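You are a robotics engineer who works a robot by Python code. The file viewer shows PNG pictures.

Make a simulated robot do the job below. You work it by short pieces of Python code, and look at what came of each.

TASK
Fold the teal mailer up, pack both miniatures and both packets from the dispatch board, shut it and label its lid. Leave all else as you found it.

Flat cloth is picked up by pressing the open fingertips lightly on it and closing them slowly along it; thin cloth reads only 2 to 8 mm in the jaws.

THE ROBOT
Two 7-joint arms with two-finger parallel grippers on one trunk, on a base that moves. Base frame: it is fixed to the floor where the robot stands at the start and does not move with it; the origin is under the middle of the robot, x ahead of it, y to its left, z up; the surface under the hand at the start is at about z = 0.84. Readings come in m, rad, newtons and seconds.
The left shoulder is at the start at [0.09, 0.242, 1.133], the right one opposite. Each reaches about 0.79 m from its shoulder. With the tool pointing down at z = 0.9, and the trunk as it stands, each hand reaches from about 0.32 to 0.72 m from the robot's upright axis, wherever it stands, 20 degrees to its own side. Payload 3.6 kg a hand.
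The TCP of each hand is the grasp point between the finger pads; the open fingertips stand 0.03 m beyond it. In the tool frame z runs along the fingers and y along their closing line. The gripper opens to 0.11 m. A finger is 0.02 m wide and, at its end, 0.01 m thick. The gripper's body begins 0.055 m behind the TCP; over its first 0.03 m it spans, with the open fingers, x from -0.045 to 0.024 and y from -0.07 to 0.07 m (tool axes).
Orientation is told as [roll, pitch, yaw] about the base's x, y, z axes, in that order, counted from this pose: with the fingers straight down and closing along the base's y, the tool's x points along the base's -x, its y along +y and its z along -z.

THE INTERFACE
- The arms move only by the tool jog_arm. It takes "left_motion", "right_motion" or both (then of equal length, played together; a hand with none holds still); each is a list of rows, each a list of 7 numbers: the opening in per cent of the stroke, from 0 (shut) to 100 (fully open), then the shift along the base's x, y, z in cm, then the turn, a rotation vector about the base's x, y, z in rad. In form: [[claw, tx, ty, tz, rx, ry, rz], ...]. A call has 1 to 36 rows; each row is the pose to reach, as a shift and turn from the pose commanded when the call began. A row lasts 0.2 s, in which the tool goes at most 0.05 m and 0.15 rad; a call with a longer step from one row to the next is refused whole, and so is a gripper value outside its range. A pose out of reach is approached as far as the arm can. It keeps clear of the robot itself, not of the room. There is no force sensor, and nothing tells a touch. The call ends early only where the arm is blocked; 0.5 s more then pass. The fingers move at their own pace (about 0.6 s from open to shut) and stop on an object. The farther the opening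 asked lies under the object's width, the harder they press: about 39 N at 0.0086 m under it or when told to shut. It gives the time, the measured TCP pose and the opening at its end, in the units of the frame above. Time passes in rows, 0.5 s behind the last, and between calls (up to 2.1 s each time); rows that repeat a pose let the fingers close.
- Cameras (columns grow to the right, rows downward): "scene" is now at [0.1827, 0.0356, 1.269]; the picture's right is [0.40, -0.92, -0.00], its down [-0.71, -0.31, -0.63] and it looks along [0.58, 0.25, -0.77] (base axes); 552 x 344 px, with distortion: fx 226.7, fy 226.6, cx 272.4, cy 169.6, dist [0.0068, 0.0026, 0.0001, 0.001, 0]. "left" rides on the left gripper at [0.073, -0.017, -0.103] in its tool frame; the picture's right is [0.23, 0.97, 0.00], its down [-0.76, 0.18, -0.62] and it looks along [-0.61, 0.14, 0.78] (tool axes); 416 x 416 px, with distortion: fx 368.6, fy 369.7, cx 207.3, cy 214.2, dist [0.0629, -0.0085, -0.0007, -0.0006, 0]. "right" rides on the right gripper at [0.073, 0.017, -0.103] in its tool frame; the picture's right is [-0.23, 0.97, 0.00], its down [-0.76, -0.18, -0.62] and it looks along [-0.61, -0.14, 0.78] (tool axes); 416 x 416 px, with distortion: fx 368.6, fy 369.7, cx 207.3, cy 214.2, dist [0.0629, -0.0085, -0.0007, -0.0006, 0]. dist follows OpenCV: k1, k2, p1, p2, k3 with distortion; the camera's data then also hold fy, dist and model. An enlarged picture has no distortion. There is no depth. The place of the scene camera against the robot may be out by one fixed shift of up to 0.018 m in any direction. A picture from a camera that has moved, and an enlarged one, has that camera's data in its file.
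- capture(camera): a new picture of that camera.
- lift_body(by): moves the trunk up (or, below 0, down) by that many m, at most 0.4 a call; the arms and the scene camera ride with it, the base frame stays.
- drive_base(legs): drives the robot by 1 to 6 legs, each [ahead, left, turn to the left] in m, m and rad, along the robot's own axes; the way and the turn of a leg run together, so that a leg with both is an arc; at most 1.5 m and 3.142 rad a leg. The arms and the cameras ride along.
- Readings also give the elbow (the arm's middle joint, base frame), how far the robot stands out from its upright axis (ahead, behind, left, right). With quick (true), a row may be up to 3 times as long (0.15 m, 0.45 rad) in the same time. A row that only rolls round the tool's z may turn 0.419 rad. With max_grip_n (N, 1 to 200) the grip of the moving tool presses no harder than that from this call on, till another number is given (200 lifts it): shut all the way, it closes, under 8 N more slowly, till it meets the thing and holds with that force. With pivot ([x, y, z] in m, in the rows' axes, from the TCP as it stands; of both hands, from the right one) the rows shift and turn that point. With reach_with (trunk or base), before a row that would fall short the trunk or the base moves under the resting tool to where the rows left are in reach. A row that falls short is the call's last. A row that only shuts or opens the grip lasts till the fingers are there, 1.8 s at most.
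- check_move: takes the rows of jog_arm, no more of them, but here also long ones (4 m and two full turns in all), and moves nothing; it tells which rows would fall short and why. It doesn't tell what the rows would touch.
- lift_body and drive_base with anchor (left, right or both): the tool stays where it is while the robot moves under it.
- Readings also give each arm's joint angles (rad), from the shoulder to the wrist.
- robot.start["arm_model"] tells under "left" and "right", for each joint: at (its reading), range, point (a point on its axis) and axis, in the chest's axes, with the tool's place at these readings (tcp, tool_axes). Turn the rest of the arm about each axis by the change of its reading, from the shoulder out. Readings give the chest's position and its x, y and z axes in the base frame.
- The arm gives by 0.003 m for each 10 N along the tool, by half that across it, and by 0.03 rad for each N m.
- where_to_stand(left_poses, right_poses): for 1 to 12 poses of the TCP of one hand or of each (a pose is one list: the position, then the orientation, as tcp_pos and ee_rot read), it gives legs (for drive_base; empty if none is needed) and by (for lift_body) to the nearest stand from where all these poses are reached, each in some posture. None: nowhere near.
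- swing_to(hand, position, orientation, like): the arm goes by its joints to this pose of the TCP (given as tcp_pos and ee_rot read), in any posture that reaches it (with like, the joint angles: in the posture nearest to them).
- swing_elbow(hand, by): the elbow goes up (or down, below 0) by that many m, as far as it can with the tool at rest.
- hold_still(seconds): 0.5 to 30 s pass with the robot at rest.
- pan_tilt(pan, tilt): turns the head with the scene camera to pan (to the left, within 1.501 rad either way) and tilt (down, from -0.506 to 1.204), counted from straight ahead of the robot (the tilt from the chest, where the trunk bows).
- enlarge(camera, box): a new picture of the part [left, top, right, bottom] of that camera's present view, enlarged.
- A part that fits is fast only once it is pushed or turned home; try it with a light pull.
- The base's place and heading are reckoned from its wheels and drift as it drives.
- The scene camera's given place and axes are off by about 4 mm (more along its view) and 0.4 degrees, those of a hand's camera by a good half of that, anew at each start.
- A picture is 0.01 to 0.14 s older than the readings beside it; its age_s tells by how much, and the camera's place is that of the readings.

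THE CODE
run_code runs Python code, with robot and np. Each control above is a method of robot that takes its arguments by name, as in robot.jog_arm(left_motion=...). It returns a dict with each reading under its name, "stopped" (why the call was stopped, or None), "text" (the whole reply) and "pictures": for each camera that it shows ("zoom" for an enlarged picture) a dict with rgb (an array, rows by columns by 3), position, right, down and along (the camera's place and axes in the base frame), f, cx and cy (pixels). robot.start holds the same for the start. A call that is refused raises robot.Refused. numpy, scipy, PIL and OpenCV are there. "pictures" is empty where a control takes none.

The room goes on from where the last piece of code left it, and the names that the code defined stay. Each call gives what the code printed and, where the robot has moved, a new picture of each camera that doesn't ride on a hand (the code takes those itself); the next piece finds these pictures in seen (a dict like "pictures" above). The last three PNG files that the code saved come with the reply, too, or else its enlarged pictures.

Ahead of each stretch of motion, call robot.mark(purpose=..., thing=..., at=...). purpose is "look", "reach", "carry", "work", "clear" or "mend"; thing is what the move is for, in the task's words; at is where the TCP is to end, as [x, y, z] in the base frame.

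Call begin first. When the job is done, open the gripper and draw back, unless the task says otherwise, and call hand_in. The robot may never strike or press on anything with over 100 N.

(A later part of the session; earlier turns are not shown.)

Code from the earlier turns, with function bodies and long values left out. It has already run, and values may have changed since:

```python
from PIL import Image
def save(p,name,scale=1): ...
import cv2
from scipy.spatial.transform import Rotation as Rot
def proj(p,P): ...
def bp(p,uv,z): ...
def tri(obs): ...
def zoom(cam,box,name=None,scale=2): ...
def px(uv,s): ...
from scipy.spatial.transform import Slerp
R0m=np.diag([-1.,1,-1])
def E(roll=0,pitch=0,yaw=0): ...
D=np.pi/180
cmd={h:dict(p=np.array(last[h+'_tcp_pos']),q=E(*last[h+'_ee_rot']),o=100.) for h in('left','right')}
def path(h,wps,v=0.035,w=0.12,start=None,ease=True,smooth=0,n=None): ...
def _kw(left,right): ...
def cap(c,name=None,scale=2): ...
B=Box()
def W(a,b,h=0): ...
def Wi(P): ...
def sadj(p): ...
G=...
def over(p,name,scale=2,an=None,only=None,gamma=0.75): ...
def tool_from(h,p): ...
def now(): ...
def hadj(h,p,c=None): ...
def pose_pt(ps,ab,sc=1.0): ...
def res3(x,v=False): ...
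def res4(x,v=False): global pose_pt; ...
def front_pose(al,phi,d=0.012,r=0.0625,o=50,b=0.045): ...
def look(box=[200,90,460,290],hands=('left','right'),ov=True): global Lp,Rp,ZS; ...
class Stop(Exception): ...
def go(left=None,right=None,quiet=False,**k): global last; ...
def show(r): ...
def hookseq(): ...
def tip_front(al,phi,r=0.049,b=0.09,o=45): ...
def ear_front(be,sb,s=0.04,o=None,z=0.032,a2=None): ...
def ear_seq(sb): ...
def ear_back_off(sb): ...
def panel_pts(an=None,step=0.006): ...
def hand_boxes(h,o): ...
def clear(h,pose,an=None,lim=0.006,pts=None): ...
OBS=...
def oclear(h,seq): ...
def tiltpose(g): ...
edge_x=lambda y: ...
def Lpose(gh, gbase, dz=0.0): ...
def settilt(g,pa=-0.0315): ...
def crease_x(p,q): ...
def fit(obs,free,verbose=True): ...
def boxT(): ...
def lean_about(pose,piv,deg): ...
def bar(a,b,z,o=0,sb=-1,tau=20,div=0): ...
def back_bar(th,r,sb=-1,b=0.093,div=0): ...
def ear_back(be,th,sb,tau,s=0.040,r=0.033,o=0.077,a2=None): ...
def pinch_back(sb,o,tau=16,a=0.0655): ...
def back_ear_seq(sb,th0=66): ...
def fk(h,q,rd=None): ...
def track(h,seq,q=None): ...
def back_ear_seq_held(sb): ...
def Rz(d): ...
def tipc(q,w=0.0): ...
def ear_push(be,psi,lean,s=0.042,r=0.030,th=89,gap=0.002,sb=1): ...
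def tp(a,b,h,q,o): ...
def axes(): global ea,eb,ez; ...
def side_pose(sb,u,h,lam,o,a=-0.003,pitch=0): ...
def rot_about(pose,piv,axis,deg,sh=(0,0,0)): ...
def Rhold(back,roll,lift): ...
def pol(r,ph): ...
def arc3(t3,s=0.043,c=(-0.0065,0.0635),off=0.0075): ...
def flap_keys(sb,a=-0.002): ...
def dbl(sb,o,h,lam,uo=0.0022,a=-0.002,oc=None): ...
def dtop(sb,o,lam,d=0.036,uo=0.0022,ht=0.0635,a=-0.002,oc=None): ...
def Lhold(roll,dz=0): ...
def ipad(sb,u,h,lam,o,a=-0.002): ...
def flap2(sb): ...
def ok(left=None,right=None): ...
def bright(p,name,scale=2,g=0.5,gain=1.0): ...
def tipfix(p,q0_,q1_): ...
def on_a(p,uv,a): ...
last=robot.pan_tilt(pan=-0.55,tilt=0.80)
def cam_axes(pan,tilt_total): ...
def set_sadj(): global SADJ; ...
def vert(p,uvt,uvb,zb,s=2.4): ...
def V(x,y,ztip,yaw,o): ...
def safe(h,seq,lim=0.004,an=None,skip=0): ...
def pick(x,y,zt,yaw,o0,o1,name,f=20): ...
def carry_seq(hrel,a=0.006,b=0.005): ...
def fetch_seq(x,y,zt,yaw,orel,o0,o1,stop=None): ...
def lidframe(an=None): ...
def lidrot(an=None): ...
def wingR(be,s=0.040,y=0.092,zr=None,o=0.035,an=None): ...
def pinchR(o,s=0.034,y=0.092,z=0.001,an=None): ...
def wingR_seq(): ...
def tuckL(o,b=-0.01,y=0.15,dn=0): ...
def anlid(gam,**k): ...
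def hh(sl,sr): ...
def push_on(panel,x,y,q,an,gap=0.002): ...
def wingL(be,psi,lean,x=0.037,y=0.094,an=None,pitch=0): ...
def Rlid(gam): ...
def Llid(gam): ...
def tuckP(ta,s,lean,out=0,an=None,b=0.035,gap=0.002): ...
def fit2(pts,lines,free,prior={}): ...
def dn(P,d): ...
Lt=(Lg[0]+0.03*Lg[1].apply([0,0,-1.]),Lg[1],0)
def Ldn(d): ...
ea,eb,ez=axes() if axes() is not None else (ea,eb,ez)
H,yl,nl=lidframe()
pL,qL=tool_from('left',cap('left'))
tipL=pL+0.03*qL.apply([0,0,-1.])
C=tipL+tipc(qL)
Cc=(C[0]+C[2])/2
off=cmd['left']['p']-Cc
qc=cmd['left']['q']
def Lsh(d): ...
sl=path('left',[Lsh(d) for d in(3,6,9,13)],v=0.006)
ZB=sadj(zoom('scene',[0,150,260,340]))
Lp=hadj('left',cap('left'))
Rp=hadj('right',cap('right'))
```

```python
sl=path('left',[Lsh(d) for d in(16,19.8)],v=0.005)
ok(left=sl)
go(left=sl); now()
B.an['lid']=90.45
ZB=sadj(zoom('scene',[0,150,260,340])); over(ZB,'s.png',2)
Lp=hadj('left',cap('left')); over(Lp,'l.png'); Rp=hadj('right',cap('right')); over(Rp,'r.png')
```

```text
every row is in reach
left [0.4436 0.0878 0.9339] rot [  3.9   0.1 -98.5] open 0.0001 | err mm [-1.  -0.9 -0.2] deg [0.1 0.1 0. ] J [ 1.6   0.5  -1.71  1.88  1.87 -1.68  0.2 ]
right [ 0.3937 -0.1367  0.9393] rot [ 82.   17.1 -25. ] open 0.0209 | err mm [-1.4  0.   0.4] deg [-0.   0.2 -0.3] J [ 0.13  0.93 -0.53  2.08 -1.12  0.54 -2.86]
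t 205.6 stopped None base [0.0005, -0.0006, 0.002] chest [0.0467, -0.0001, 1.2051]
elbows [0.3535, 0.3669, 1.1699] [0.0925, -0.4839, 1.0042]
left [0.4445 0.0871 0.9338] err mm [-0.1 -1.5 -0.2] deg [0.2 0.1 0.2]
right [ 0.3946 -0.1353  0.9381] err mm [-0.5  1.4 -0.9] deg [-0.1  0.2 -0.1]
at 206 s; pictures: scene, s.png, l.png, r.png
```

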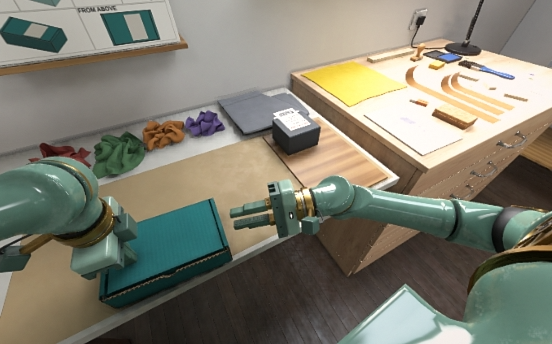

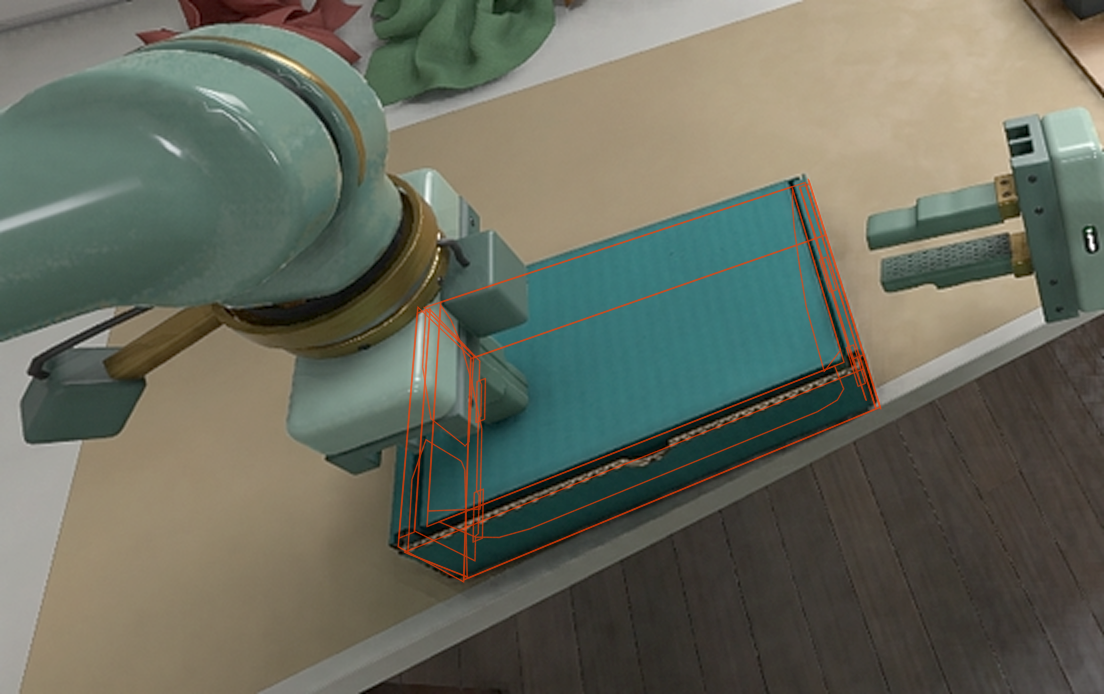

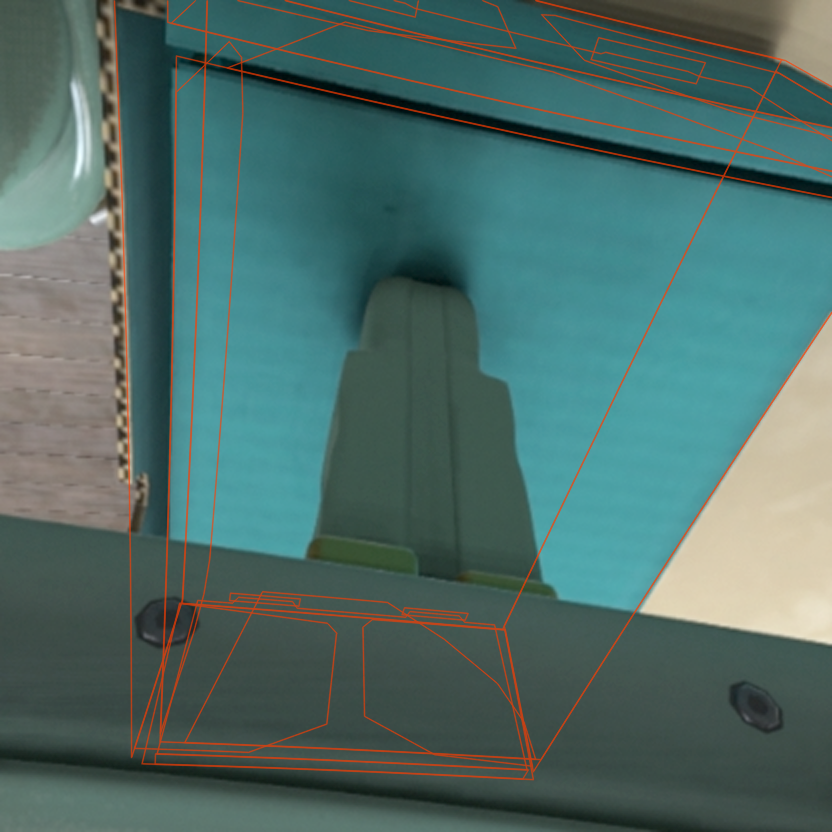

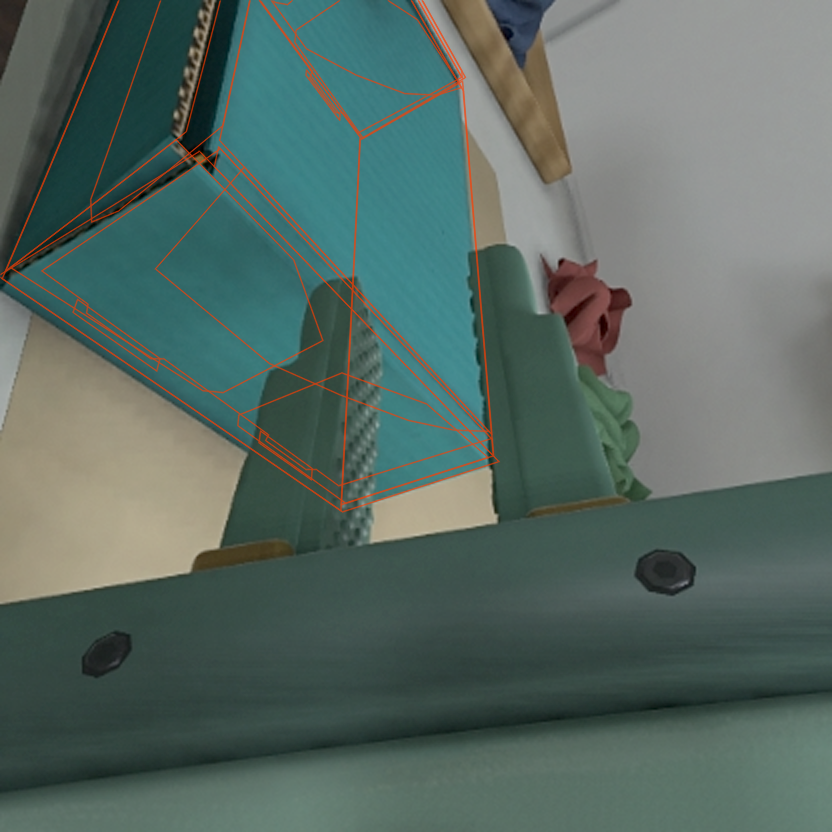

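```python
Zr=hadj('right',zoom('right',[50,20,170,140])); bright(Zr,'r.png',2); over(Zr,'r2.png',2)
Zs=sadj(zoom('scene',[80,220,240,320])); bright(Zs,'s.png',2)
```

```text
at 206 s; pictures: r.png, r2.png, s.png
```

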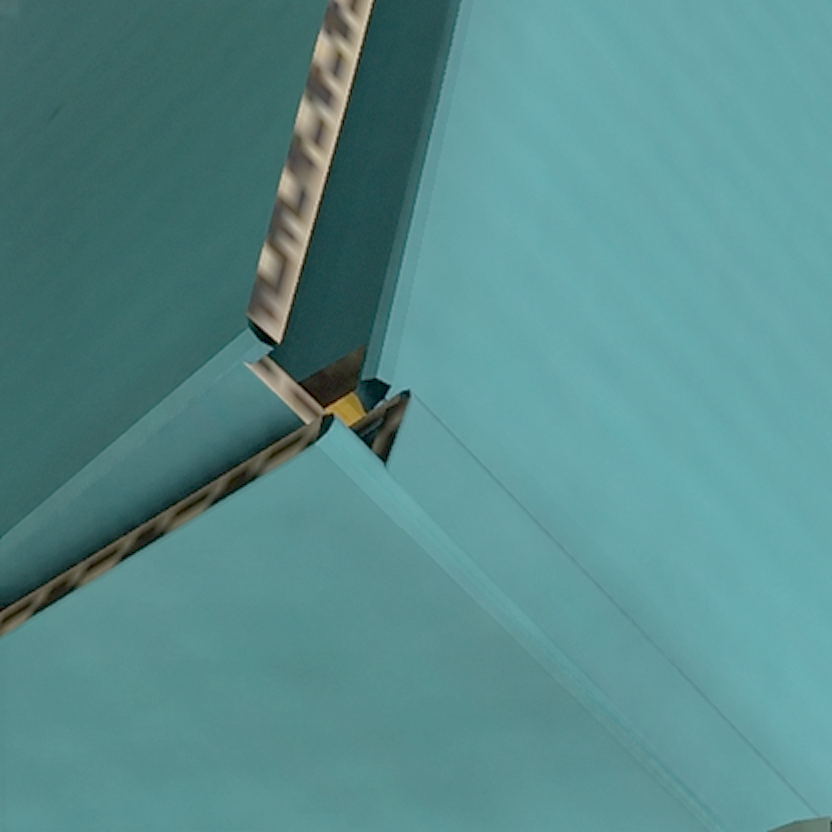

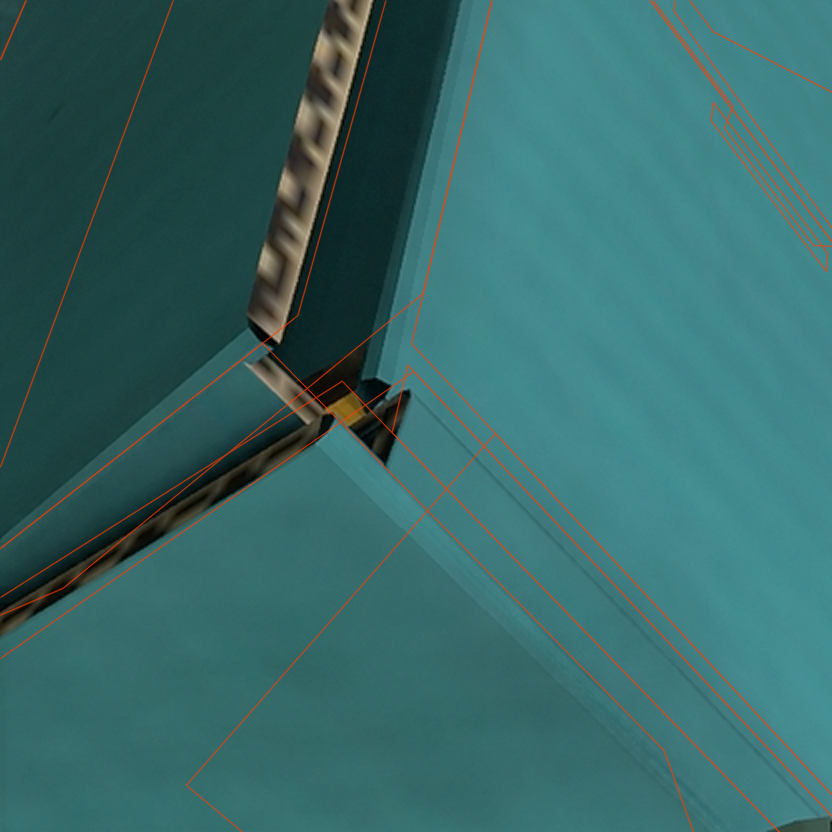

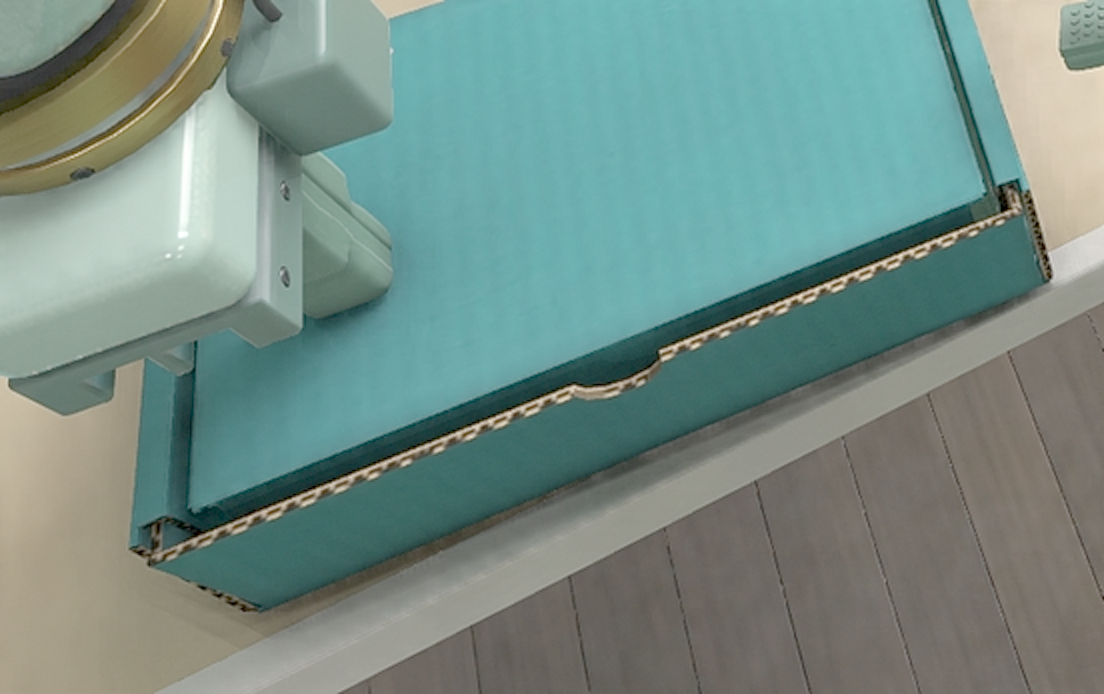

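```python
ZD=sadj(zoom('scene',[262,100,332,160])); save(ZD,'d.png',2.4)
ZD2=sadj(zoom('scene',[270,104,316,134])); save(ZD2,'d2.png',2)
ZC=sadj(zoom('scene',[0,0,190,80])); save(ZC,'c.png',2)
print(ZD['position'],ZD['rgb'].shape,ZD2['rgb'].shape)
```

```text
[ 0.1503 -0.0476  1.3404] (347, 552, 3) (347, 552, 3)
at 206 s; pictures: d.png, d2.png, c.png
```

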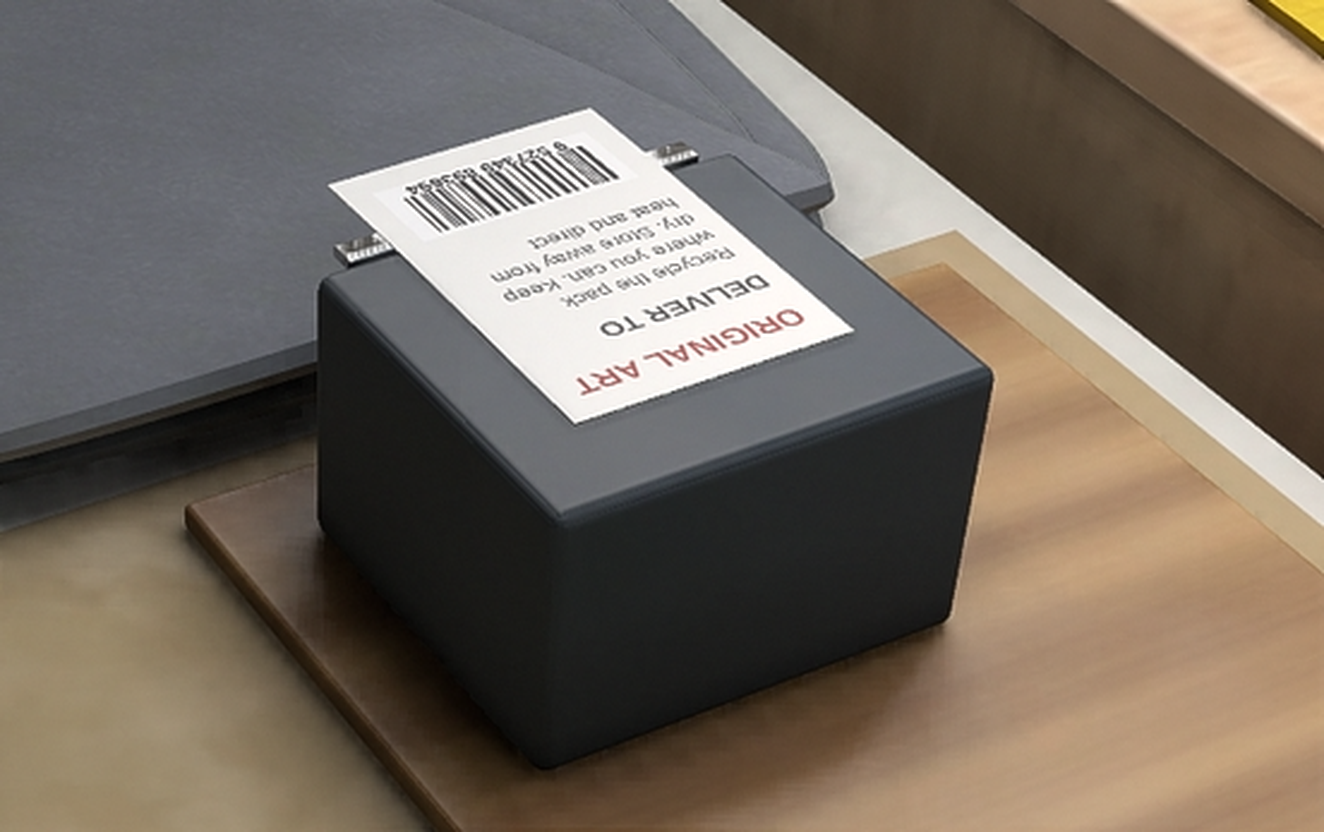

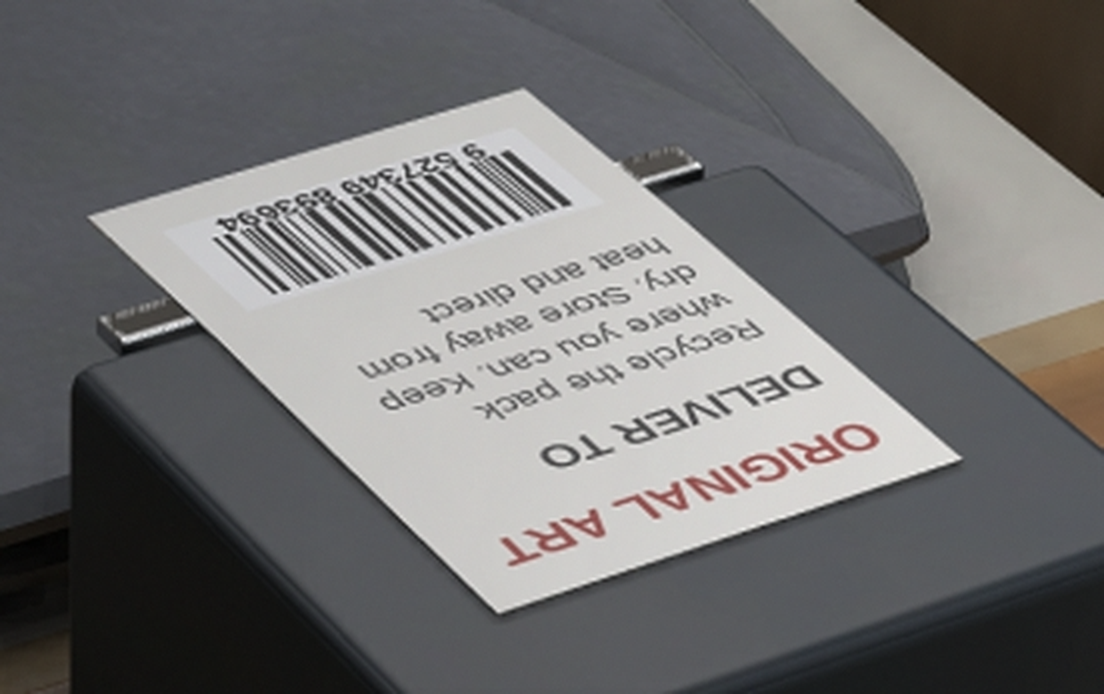

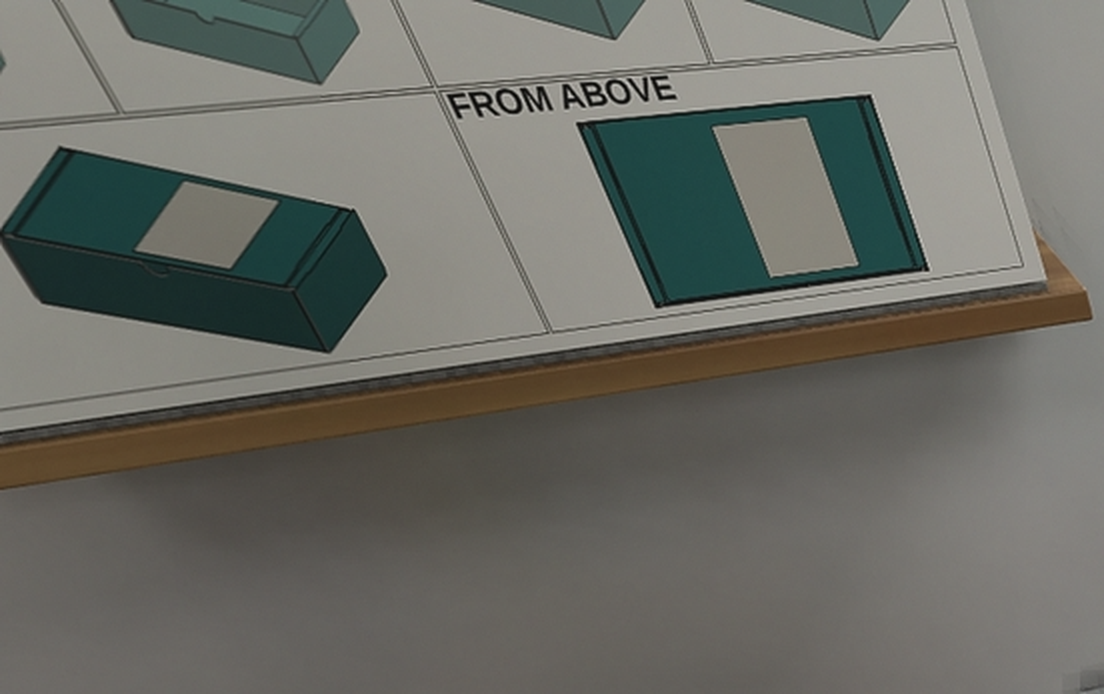

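```python
cz=[(88,216),(525,87),(962,459),(500,613)]
LC=np.array([bp(ZD2,px(u,2),0.921) for u in cz]); print(np.round(LC,4), np.linalg.norm(LC-np.roll(LC,-1,0),axis=1))
bar=np.array([bp(ZD2,px(u,2),0.9205) for u in [(97,316),(120,340),(680,147),(703,168)]]); print(np.round(bar,4))
ul=(LC[0]+LC[1]-LC[2]-LC[3]); ul/=np.linalg.norm(ul); lyaw=np.arctan2(ul[1],ul[0]); print(lyaw/D)
far=(LC[0]+LC[1])/2
def Gq(lean,flip=True): return E(0,0,lyaw)*E(0,-lean*D,0)*E(0,0,-np.pi if flip else 0)
for lean in(0,15,25,35,45):
    q=Gq(lean); u=q.apply([0,0,-1.]); tip=far-0.008*ul+[0,0,0.0]
    P=(tip-0.03*u,q,90)
    mid=(np.array([0.50,-0.30,1.03]),E(0,0,-100*D)*E(0,0,0),60)
    print(lean,np.round(u,2)); 
    r=robot.check_move(**_kw(None,[mid,P])); print(r['text'])
```

```text
[[[ 0.7277 -0.405   0.921 ]]

 [[ 0.7232 -0.4807  0.921 ]]

 [[ 0.6097 -0.4752  0.921 ]]

 [[ 0.6143 -0.3999  0.921 ]]] [[0.0046 0.0758 0.    ]
 [0.1134 0.0055 0.    ]
 [0.0045 0.0754 0.    ]
 [0.1135 0.0051 0.    ]]
[[[ 0.705  -0.3924  0.9205]]

 [[ 0.698  -0.3919  0.9205]]

 [[ 0.6973 -0.4911  0.9205]]

 [[ 0.6907 -0.4905  0.9205]]]
Traceback (most recent call last):
  File "code159", line 4, in <module>
    ul=(LC[0]+LC[1]-LC[2]-LC[3]); ul/=np.linalg.norm(ul); lyaw=np.arctan2(ul[1],ul[0]); print(lyaw/D)
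                                                                          ~~^^^
IndexError: index 1 is out of bounds for axis 0 with size 1
at 206 s; pictures: none, as the robot has not moved
```

```python
LC=LC[:,0]; bar=bar[:,0]
ul=(LC[0]+LC[1]-LC[2]-LC[3]); ul/=np.linalg.norm(ul); lyaw=np.arctan2(ul[1],ul[0]); print(lyaw/D)
far=(LC[0]+LC[1])/2; print(far,(far-bar)@ul)
def Gq(lean,flip=True): return E(0,0,lyaw)*E(0,-lean*D,0)*E(0,0,-np.pi if flip else 0)
for lean in(0,15,25,35,45):
    q=Gq(lean); u=q.apply([0,0,-1.]); tip=far-0.008*ul+[0,0,0.0]
    P=(tip-0.03*u,q,90)
    mid=(np.array([0.50,-0.30,1.03]),E(0,0,-100*D)*E(0,0,0),60)
    print(lean,np.round(u,2)); 
    r=robot.check_move(**_kw(None,[mid,P])); print(r['text'])
```

```text
-2.6773867826966122
[ 0.7254 -0.4428  0.921 ] [0.0228 0.0298 0.0258 0.0325]
0 [ 0.  0. -1.]
right hand would fall short: row 2 (row 2: the arm is stretched; short by 0.076 m and 0.436 rad; no clear posture reaches the last pose from here; it does with the base 0.1 m ahead and 0.0 to the left and the trunk moved by -0.15; with reach_with the robot looks for a place from which the rows are in reach)
15 [ 0.26 -0.01 -0.97]
right hand would fall short: row 2 (row 2: the arm is stretched; short by 0.028 m and 0.175 rad; the last pose is in reach with the trunk moved by -0.1 m; with reach_with the robot looks for a place from which the rows are in reach)
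25 [ 0.42 -0.02 -0.91]
every row is in reach
35 [ 0.57 -0.03 -0.82]
every row is in reach
45 [ 0.71 -0.03 -0.71]
every row is in reach
at 206 s; pictures: scene
```

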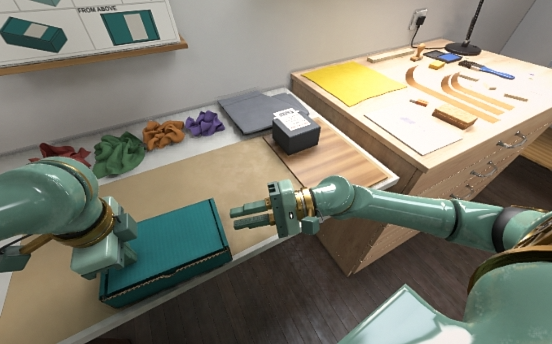

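```python
LEAN=30
qg=Gq(LEAN); ug=qg.apply([0,0,-1.]); wg=E(0,0,lyaw).apply([np.cos(LEAN*D),0,np.sin(LEAN*D)])
def Gpose(back,dip,o,lat=0.0,farp=None):
    f=far if farp is None else farp
    corner=f-back*ul+np.array([0,0,-dip])+lat*np.cross([0,0,1.],ul)
    return (corner+0.01*wg-0.03*ug,qg,o)
Gp=Gpose(0.015,0.005,86); Pre=Gpose(0.015,-0.035,86); Pre=(Pre[0]-0.012*ul,qg,86)
print(Gp[0],Pre[0])
r0=cmd['right']
m1=(np.array([0.43,-0.20,1.00]),Slerp([0,1],Rot.concatenate([r0['q'],E(0,0,-90*D)]))(0.35),30)
m2=(np.array([0.55,-0.32,1.04]),E(0,-10*D,0)*E(0,0,-100*D),55)
sr=path('right',[m1,m2,Pre],v=0.035,w=0.13,smooth=1.5); print(len(sr))
l0=cmd['left']
sl=path('left',[(l0['p']+[0,0,0.03],l0['q'],0),(np.array([0.42,0.22,1.03]),l0['q'],100)],v=0.02,smooth=1.0); print(len(sl))
slp=list(sl)+[sl[-1]]*(len(sr)-len(sl))
ok(left=slp,right=sr)
print(oclear('right',sr),oclear('left',sl),safe('right',sr),hh(slp,sr))
for q,e in track('right',sr)[::3]+track('right',sr)[-1:]: print(np.round(q,2),np.round(e[3],3))
for q,e in track('left',sl)[-1:]: print(np.round(q,2),np.round(e[3],3))
print([ (j['range']) for j in robot.start['arm_model']['right']['joints']] if 'joints' in robot.start['arm_model']['right'] else robot.start['arm_model']['right'].keys())
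```

```text
[ 0.7041 -0.4418  0.947 ] [ 0.6921 -0.4413  0.987 ]
26
11
every row is in reach
{'dispenser': 0.031, 'stand': 0.475, 'tray': 0.582, 'zmin': 0.881} {'dispenser': 0.431, 'stand': 0.13, 'tray': 0.267, 'zmin': 0.911} {} 0.161
[ 0.18  0.98 -0.57  2.1  -1.14  0.49 -2.73] [ 0.099 -0.493  1.018]
[ 0.65  1.28 -0.89  2.25 -1.8   0.47 -1.6 ] [ 0.137 -0.534  1.115]
[ 0.9   1.25 -0.88  2.21 -2.06  1.   -1.32] [ 0.163 -0.531  1.129]
[ 1.18  1.11 -0.97  2.01 -2.25  1.52 -1.29] [ 0.212 -0.511  1.137]
[ 1.45  0.95 -1.17  1.69 -2.42  1.93 -1.38] [ 0.266 -0.48   1.164]
[ 1.43  0.9  -1.12  1.49 -2.46  1.9  -1.19] [ 0.276 -0.47   1.157]
[ 1.34  0.86 -0.99  1.34 -2.49  1.76 -0.92] [ 0.279 -0.463  1.139]
[ 1.29  0.79 -0.88  1.16 -2.54  1.62 -0.65] [ 0.289 -0.448  1.125]
[ 1.28  0.69 -0.78  0.92 -2.61  1.47 -0.38] [ 0.307 -0.424  1.118]
[ 1.29  0.67 -0.77  0.88 -2.62  1.45 -0.34] [ 0.31  -0.419  1.119]
[ 1.81  0.95 -1.64  2.13  2.15 -1.83  0.04] [0.271 0.477 1.224]
dict_keys(['at', 'range', 'point', 'axis', 'slides', 'tcp', 'tool_axes'])
at 206 s; pictures: scene
```

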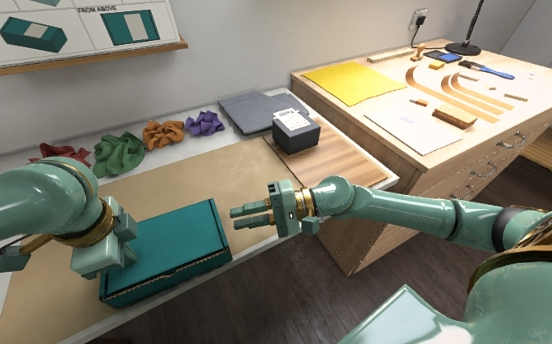

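```python
print(np.round(robot.start['arm_model']['right']['range'],2).tolist())
def place_pose(Gp_,lab_c,lab_yaw,a=0.0027,b=-0.027,h=0.0635+0.005,turn=180,o=0):
    Rr=E(0,0,B.yaw+turn*D-lab_yaw); return (W(a,b,h)+Rr.apply(Gp_[0]-lab_c),Rr*Gp_[1],o)
labc=LC.mean(0)
for turn in(180,0):
    Pp=place_pose(Gp,labc,lyaw,turn=turn); print(turn,np.round(Pp[0],3),np.round(Pp[1].as_euler('xyz')/D))
    up=(Gp[0]+[0.005,0,0.05],qg,0)
    if turn:
        mid=(np.array([0.58,-0.22,1.03]),E(0,0,88*D)*qg,0)
    else: mid=(np.array([0.58,-0.22,1.03]),qg,0)
    seq=[m1,m2,Pre,Gp,up,mid,(Pp[0]+[0,0,0.04],Pp[1],0),Pp]
    print(robot.check_move(**_kw(None,seq))['text'])
    s2=path('right',seq,v=0.03,w=0.1)
    tr=track('right',s2)
    for q,e in tr[30::6]+tr[-1:]: print(np.round(q,2),np.round(e[3],3))
```

```text
[[-1.15, 2.97], [-0.4, 2.57], [-2.57, 2.57], [0.03, 2.51], [-2.86, 2.86], [-2.86, 2.86], [-3.0, 3.0]]
180 [0.417 0.    0.938] [ 0. 30. -8.]
every row is in reach
[ 1.28  0.69 -0.78  0.93 -2.61  1.48 -0.39] [ 0.306 -0.425  1.118]
[ 1.32  0.65 -0.77  0.86 -2.56  1.47 -0.5 ] [ 0.316 -0.414  1.125]
[ 1.25  0.75 -0.8   1.18 -2.32  1.63 -0.94] [ 0.294 -0.438  1.115]
[ 1.31  0.72 -0.91  1.3  -2.15  1.81 -1.4 ] [ 0.304 -0.43   1.123]
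[ 1.36  0.61 -1.07  1.38 -2.06  1.96 -1.82] [ 0.325 -0.401  1.126]
[ 1.42  0.42 -1.27  1.41 -2.03  2.07 -2.2 ] [ 0.353 -0.344  1.13 ]
[ 1.44  0.17 -1.47  1.33 -2.04  2.1  -2.53] [ 0.369 -0.265  1.125]
[ 1.42  0.16 -1.48  1.32 -2.05  2.08 -2.53] [ 0.367 -0.264  1.118]
0 [ 0.487 -0.01   0.938] [  0.  30. 172.]
every row is in reach
[ 1.28  0.69 -0.79  0.93 -2.61  1.48 -0.39] [ 0.306 -0.425  1.118]
[ 1.28  0.68 -0.8   1.03 -2.67  1.53 -0.23] [ 0.308 -0.422  1.117]
[ 1.23  0.72 -0.94  1.72 -2.89  1.89  0.21] [ 0.296 -0.43   1.104]
[ 1.28  0.43 -1.2   1.89 -3.19  2.19  0.56] [ 0.339 -0.348  1.091]
[ 1.2   0.21 -1.35  1.79 -3.35  2.21  0.73] [ 0.342 -0.278  1.058]
at 206 s; pictures: scene
```

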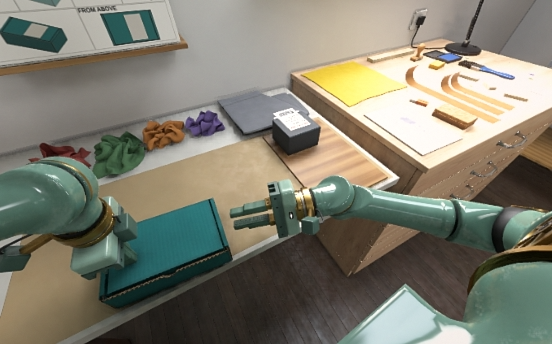

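```python
hold=(l0['p'],l0['q'],0)
slp=[hold]*(len(sr)-len(sl)-1)+list(sl)+[sl[-1]]
ok(left=slp,right=sr)
robot.mark(purpose='reach',thing='label',at=list(map(float,Pre[0])))
go(left=slp,right=sr); now()
ZB=sadj(zoom('scene',[60,180,260,330])); over(ZB,'s.png',2)
ZD=sadj(zoom('scene',[245,80,345,160])); save(ZD,'d.png',2)
Rp=hadj('right',cap('right')); save(Rp,'r.png',2)
```

```text
every row is in reach
left [0.4212 0.222  1.0316] rot [  4.1  -0.2 -98.7] open 0.11 | err mm [1.2 2.  1.6] deg [-0.2 -0.  -0.1] J [ 1.83  0.96 -1.64  2.14  2.16 -1.83  0.04]
right [ 0.69   -0.4423  0.9878] rot [ -0.3  29.4 176.9] open 0.0949 | err mm [-2.1 -1.   0.8] deg [ 0.3  0.6 -0.3] J [ 1.32  0.7  -0.85  0.89 -2.55  1.44 -0.31]
t 211.3 stopped None base [0.0005, -0.0006, 0.002] chest [0.0482, 0.0, 1.2042]
elbows [0.2711, 0.4828, 1.2265] [0.3064, -0.4261, 1.126]
left [0.4225 0.2207 1.0314] err mm [2.5 0.7 1.4] deg [-0.  -0.2 -0. ]
right [ 0.6925 -0.4402  0.9862] err mm [ 0.3  1.1 -0.8] deg [ 0.3  0.4 -0.3]
at 211 s; pictures: scene, s.png, d.png, r.png
```

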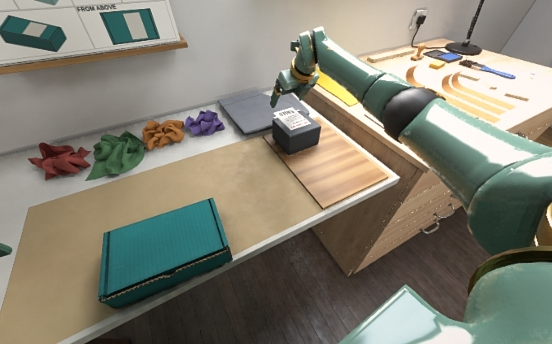

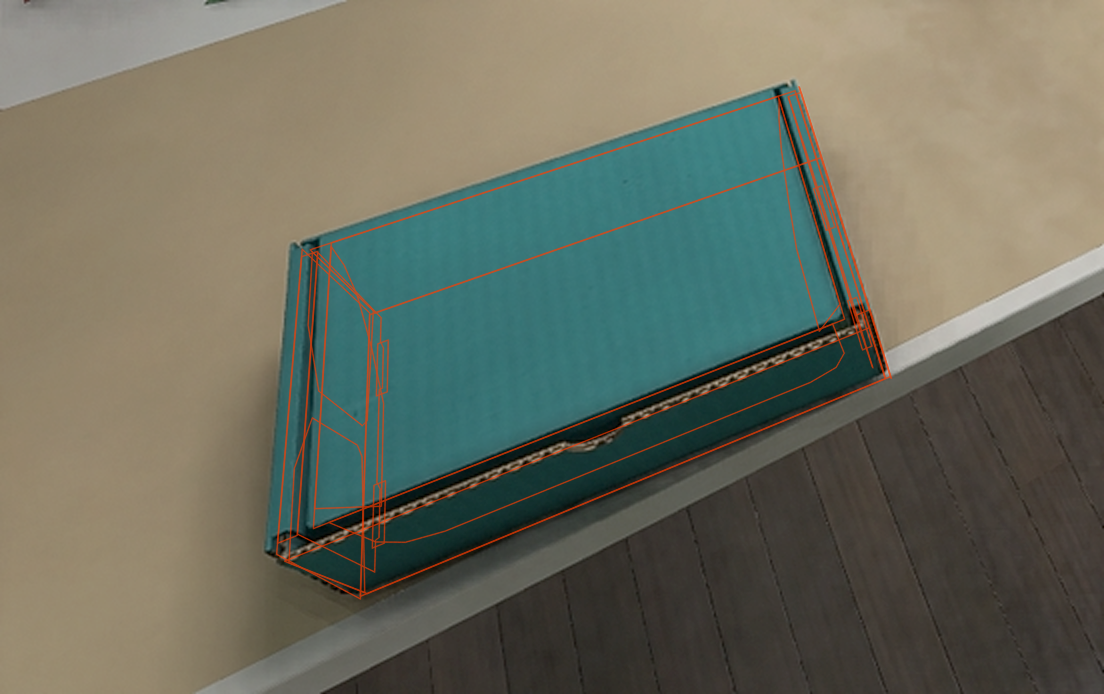

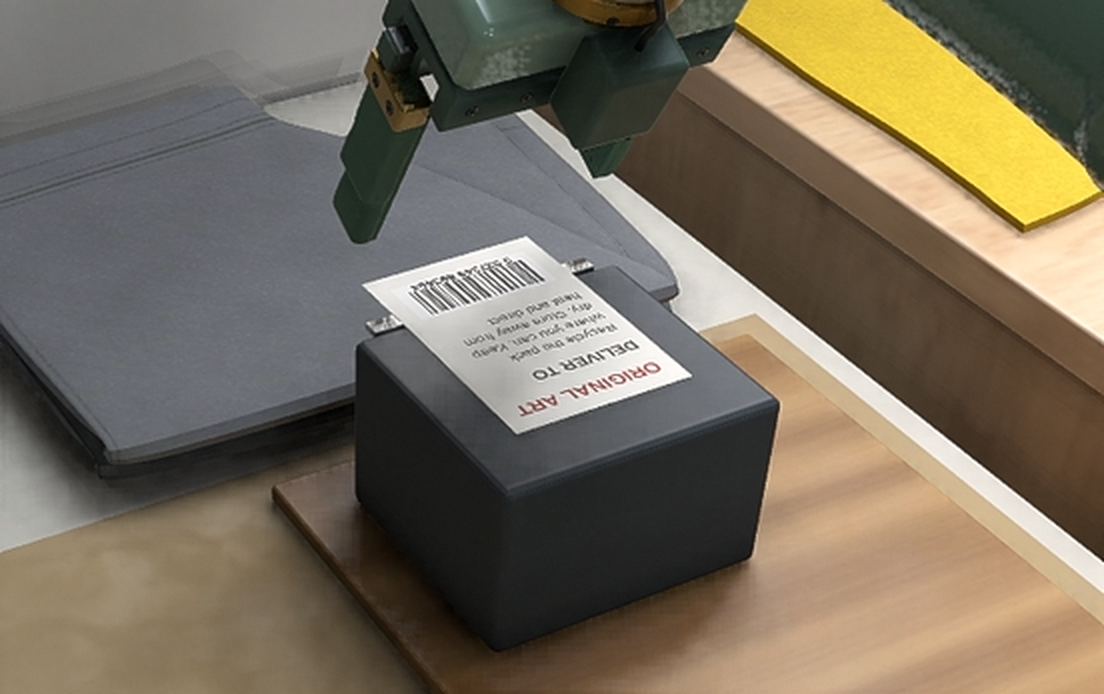

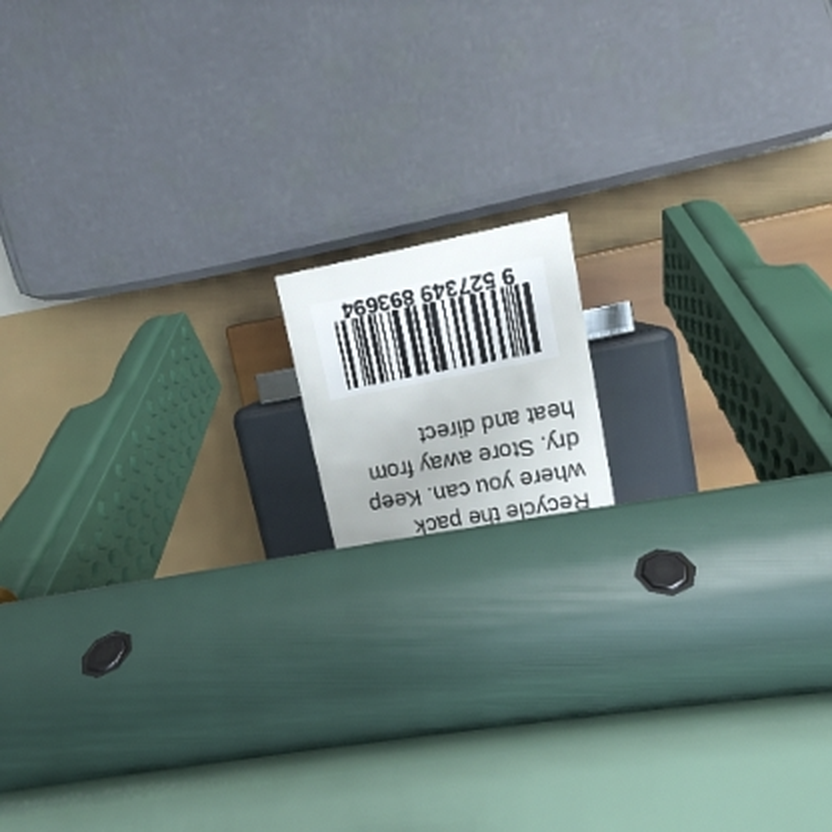

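```python
Zr=hadj('right',zoom('right',[70,50,370,350])); save(Zr,'r.png',2)
def mark_pts(p,X,name,scale=2):
    im=cv2.resize(p['rgb'],None,fx=scale,fy=scale,interpolation=cv2.INTER_CUBIC).copy()
    for u in (proj(p,np.array(X))+0.5)*scale-0.5: cv2.drawMarker(im,(int(round(u[0])),int(round(u[1]))),(255,0,0),cv2.MARKER_CROSS,11,1)
    Image.fromarray(im).save(name)
pR,qR=tool_from('right',cap('right')); RtR=qR.as_matrix()@R0m; w_=last['right_opening']/2 if 'right_opening' in last else 0.0949/2
FT=[pR+RtR@[x,s*w_,0.03] for x in(-0.01,0.01) for s in(-1,1)]
mark_pts(Zr,list(LC)+list(bar)+FT,'r.png'); mark_pts(ZD,list(LC)+list(bar)+FT,'d.png')
c_r=[(275,275),(568,212)]
for u,k in zip(c_r,(0,1)):
    for z in(0.919,0.921,0.923): print(k,z,np.round(bp(Rp,px(u,2),z)[0],4))
```

```text
0 0.919 [ 0.7244 -0.4     0.919 ]
0 0.921 [ 0.7242 -0.4006  0.921 ]
0 0.923 [ 0.724  -0.4012  0.923 ]
1 0.919 [ 0.72   -0.4769  0.919 ]
1 0.921 [ 0.7198 -0.4767  0.921 ]
1 0.923 [ 0.7196 -0.4765  0.923 ]
at 211 s; pictures: r.png, d.png
```

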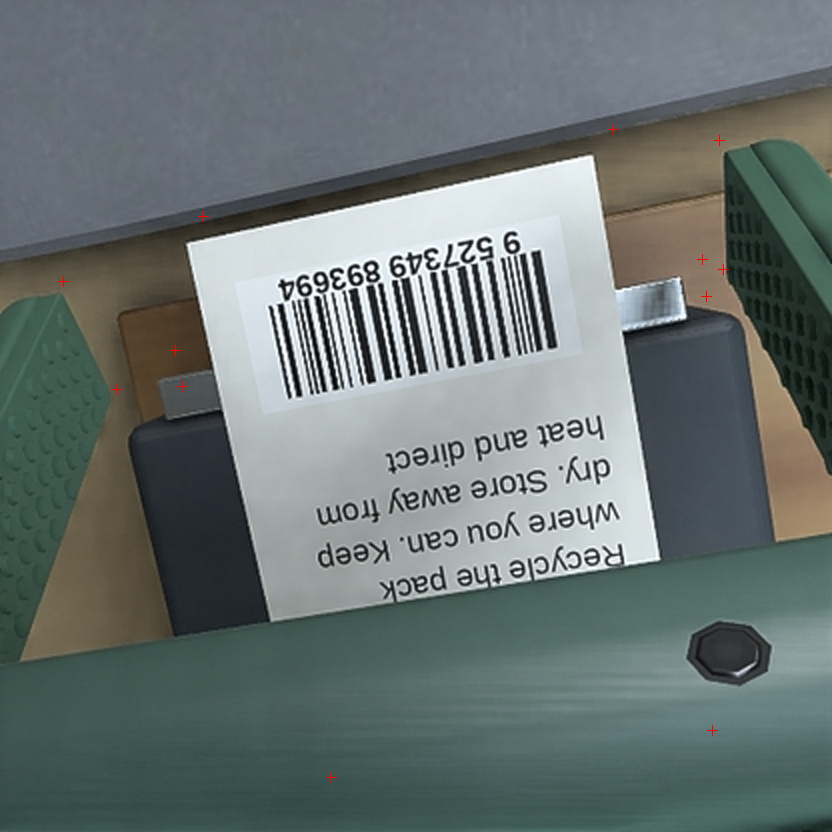

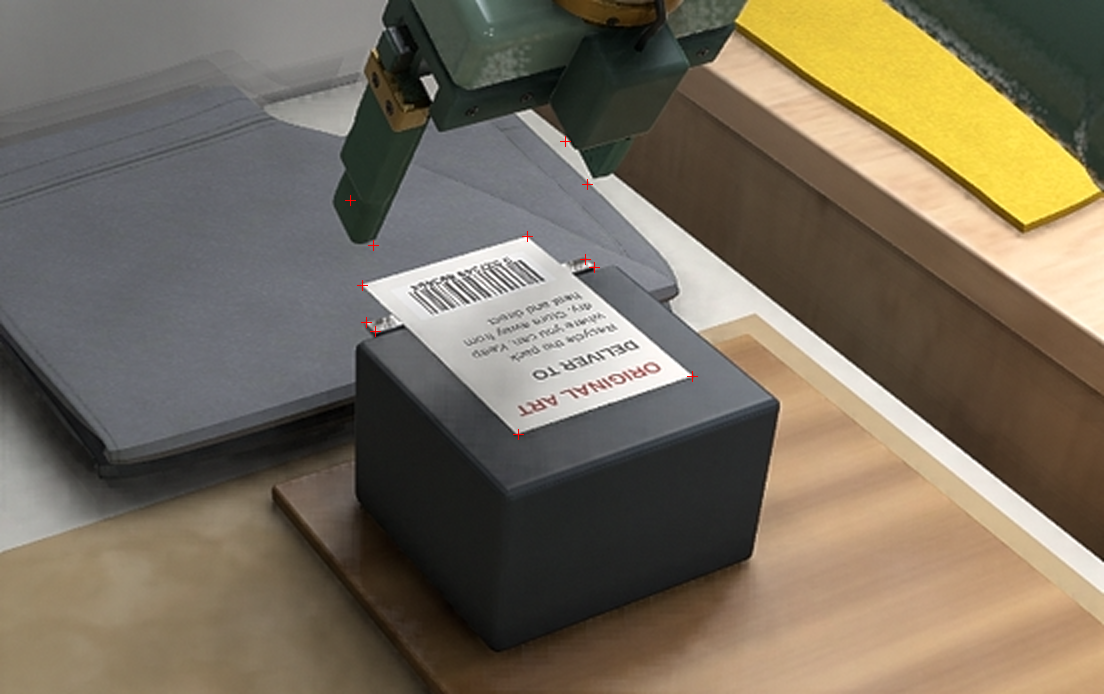

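```python
prs=[((187,242),(88,216)),((593,154),(525,87)),((159,379),(97,316)),((680,277),(680,147))]
TT=[]
for a_,b_ in prs:
    X,res=tri([(Zr,px(a_,2)),(ZD2,px(b_,2))]); TT.append(X); print(np.round(X,4),res)
TT=np.array(TT); print(np.linalg.norm(TT[0]-TT[1]),np.linalg.norm(TT[2]-TT[3]))
for z in(0.921,0.9235):
    P=np.array([bp(Zr,px(u,2),z)[0] for u in[(187,242),(593,154),(271,620),(660,560),(159,379),(680,277)]])
    print(z,np.round(P,4).tolist(),np.linalg.norm(P[0]-P[1]),[np.arctan2(*(P[i]-P[j])[1::-1])/D for i,j in((0,2),(1,3),(0,1),(4,5))])
    S4=np.array([bp(ZD2,px(u,2),z)[0] for u in cz]); print(np.round(S4,4).tolist(),np.linalg.norm(S4-np.roll(S4,-1,0),axis=1))
Zt=hadj('right',zoom('right',[300,80,380,160])); save(Zt,'t.png',2)
Zt2=sadj(zoom('scene',[266,88,296,122])); save(Zt2,'t2.png',2); mark_pts(Zt2,FT,'t2.png')
```

```text
[ 0.7234 -0.4019  0.9244] [array([0.8, 0.4]), array([-1.1, -0.5])]
[ 0.7191 -0.4768  0.9242] [array([1.9, 0.8]), array([-2.5, -0.2])]
[ 0.7004 -0.3893  0.9242] [array([0.5, 0.2]), array([-0.8, -0.4])]
[ 0.6945 -0.4874  0.9229] [array([3.1, 1.1]), array([-3.9,  0.2])]
0.07500653479300518 0.09827267353157634
0.921 [[0.7239, -0.4007, 0.921], [0.7199, -0.4765, 0.921], [0.649, -0.3966, 0.921], [0.6448, -0.4726, 0.921], [0.7005, -0.388, 0.921], [0.6951, -0.4867, 0.921]] 0.07598276995022171 [np.float64(-3.135469973664472), np.float64(-3.015333035514552), np.float64(86.9135732155213), np.float64(86.87997159261116)]
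[[0.7277, -0.405, 0.921], [0.7232, -0.4807, 0.921], [0.6097, -0.4752, 0.921], [0.6143, -0.3999, 0.921]] [0.0759 0.1136 0.0755 0.1136]
0.9235 [[0.7237, -0.4014, 0.9235], [0.7196, -0.4763, 0.9235], [0.6497, -0.3974, 0.9235], [0.6455, -0.4724, 0.9235], [0.7005, -0.3889, 0.9235], [0.6952, -0.4863, 0.9235]] 0.0749941893544771 [np.float64(-3.135469973664439), np.float64(-3.015333035514582), np.float64(86.91357321552131), np.float64(86.87997159261113)]
[[0.7243, -0.4028, 0.9235], [0.7197, -0.4782, 0.9235], [0.607, -0.4727, 0.9235], [0.6115, -0.3978, 0.9235]] [0.0755 0.1129 0.075  0.1129]
at 211 s; pictures: t.png, t2.png
```

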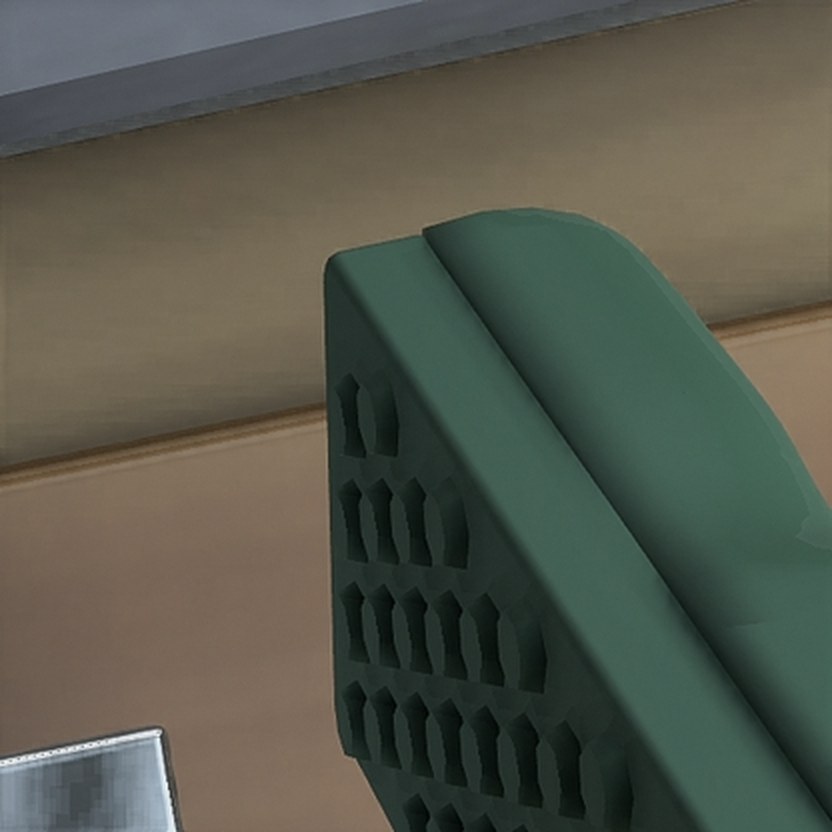

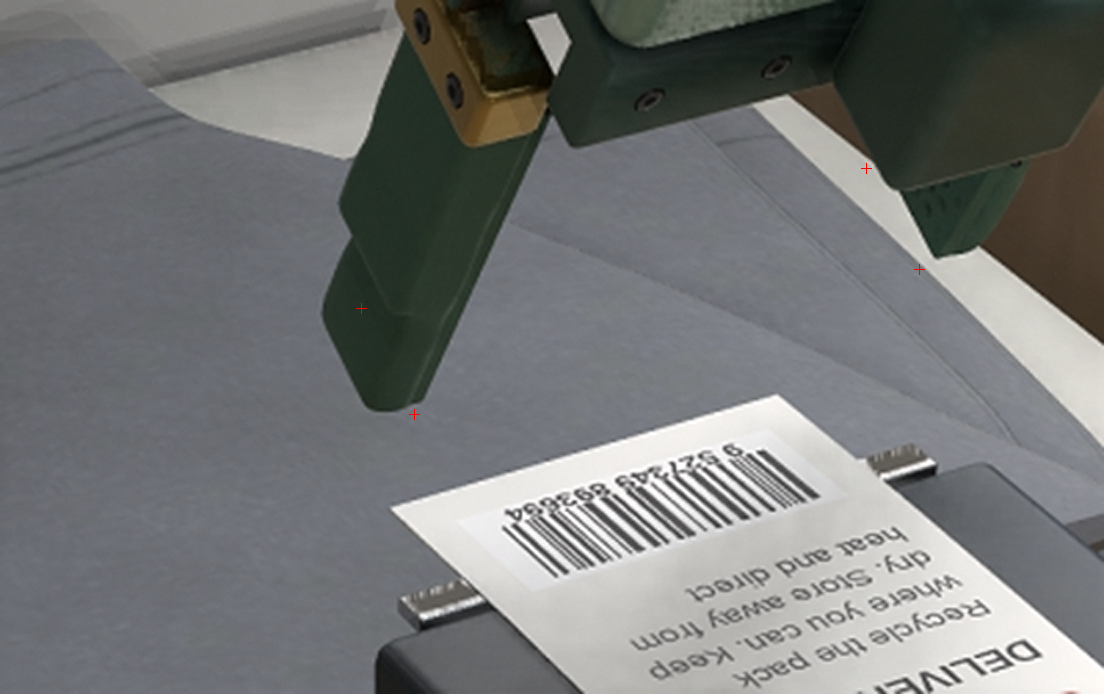

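```python
far=np.array([0.7217,-0.4388,0.923]); lyaw=-3.08*D; ul=np.array([np.cos(lyaw),np.sin(lyaw),0])
qg=Gq(LEAN); ug=qg.apply([0,0,-1.]); wg=E(0,0,lyaw).apply([np.cos(LEAN*D),0,np.sin(LEAN*D)])
Gp=Gpose(0.015,0.0062,80,lat=-0.0005); print(Gp[0])
sr=path('right',[(Gp[0]+[-0.002,0,0.015],qg,82),Gp],v=0.014,smooth=0.6); print(len(sr))
ok(right=sr)
robot.mark(purpose='reach',thing='label',at=list(map(float,Gp[0])))
go(right=sr); now()
Zr=hadj('right',zoom('right',[50,50,370,370])); save(Zr,'r.png',2)
ZD2b=sadj(zoom('scene',[266,100,316,134])); save(ZD2b,'d.png',2)
```

```text
[ 0.7004 -0.4382  0.9478]
5
every row is in reach
left [0.4212 0.2217 1.0315] rot [  4.1  -0.2 -98.7] open 0.11 | err mm [1.2 1.7 1.5] deg [-0.2 -0.  -0.1] J [ 1.82  0.96 -1.64  2.14  2.16 -1.83  0.04]
right [ 0.7002 -0.4373  0.9475] rot [ -0.2  29.5 176.5] open 0.088 | err mm [-0.2  0.9 -0.3] deg [ 0.2  0.5 -0.3] J [ 1.29  0.62 -0.84  0.76 -2.54  1.32 -0.31]
t 212.8 stopped None base [0.0005, -0.0006, 0.002] chest [0.0482, -0.0002, 1.2042]
elbows [0.2711, 0.4828, 1.2265] [0.3212, -0.4072, 1.114]
left [0.4225 0.2204 1.0313] err mm [2.5 0.4 1.3] deg [-0.  -0.2 -0. ]
right [ 0.7024 -0.4367  0.9487] err mm [2.1 1.4 0.9] deg [ 0.2  0.5 -0.3]
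at 213 s; pictures: scene, r.png, d.png
```

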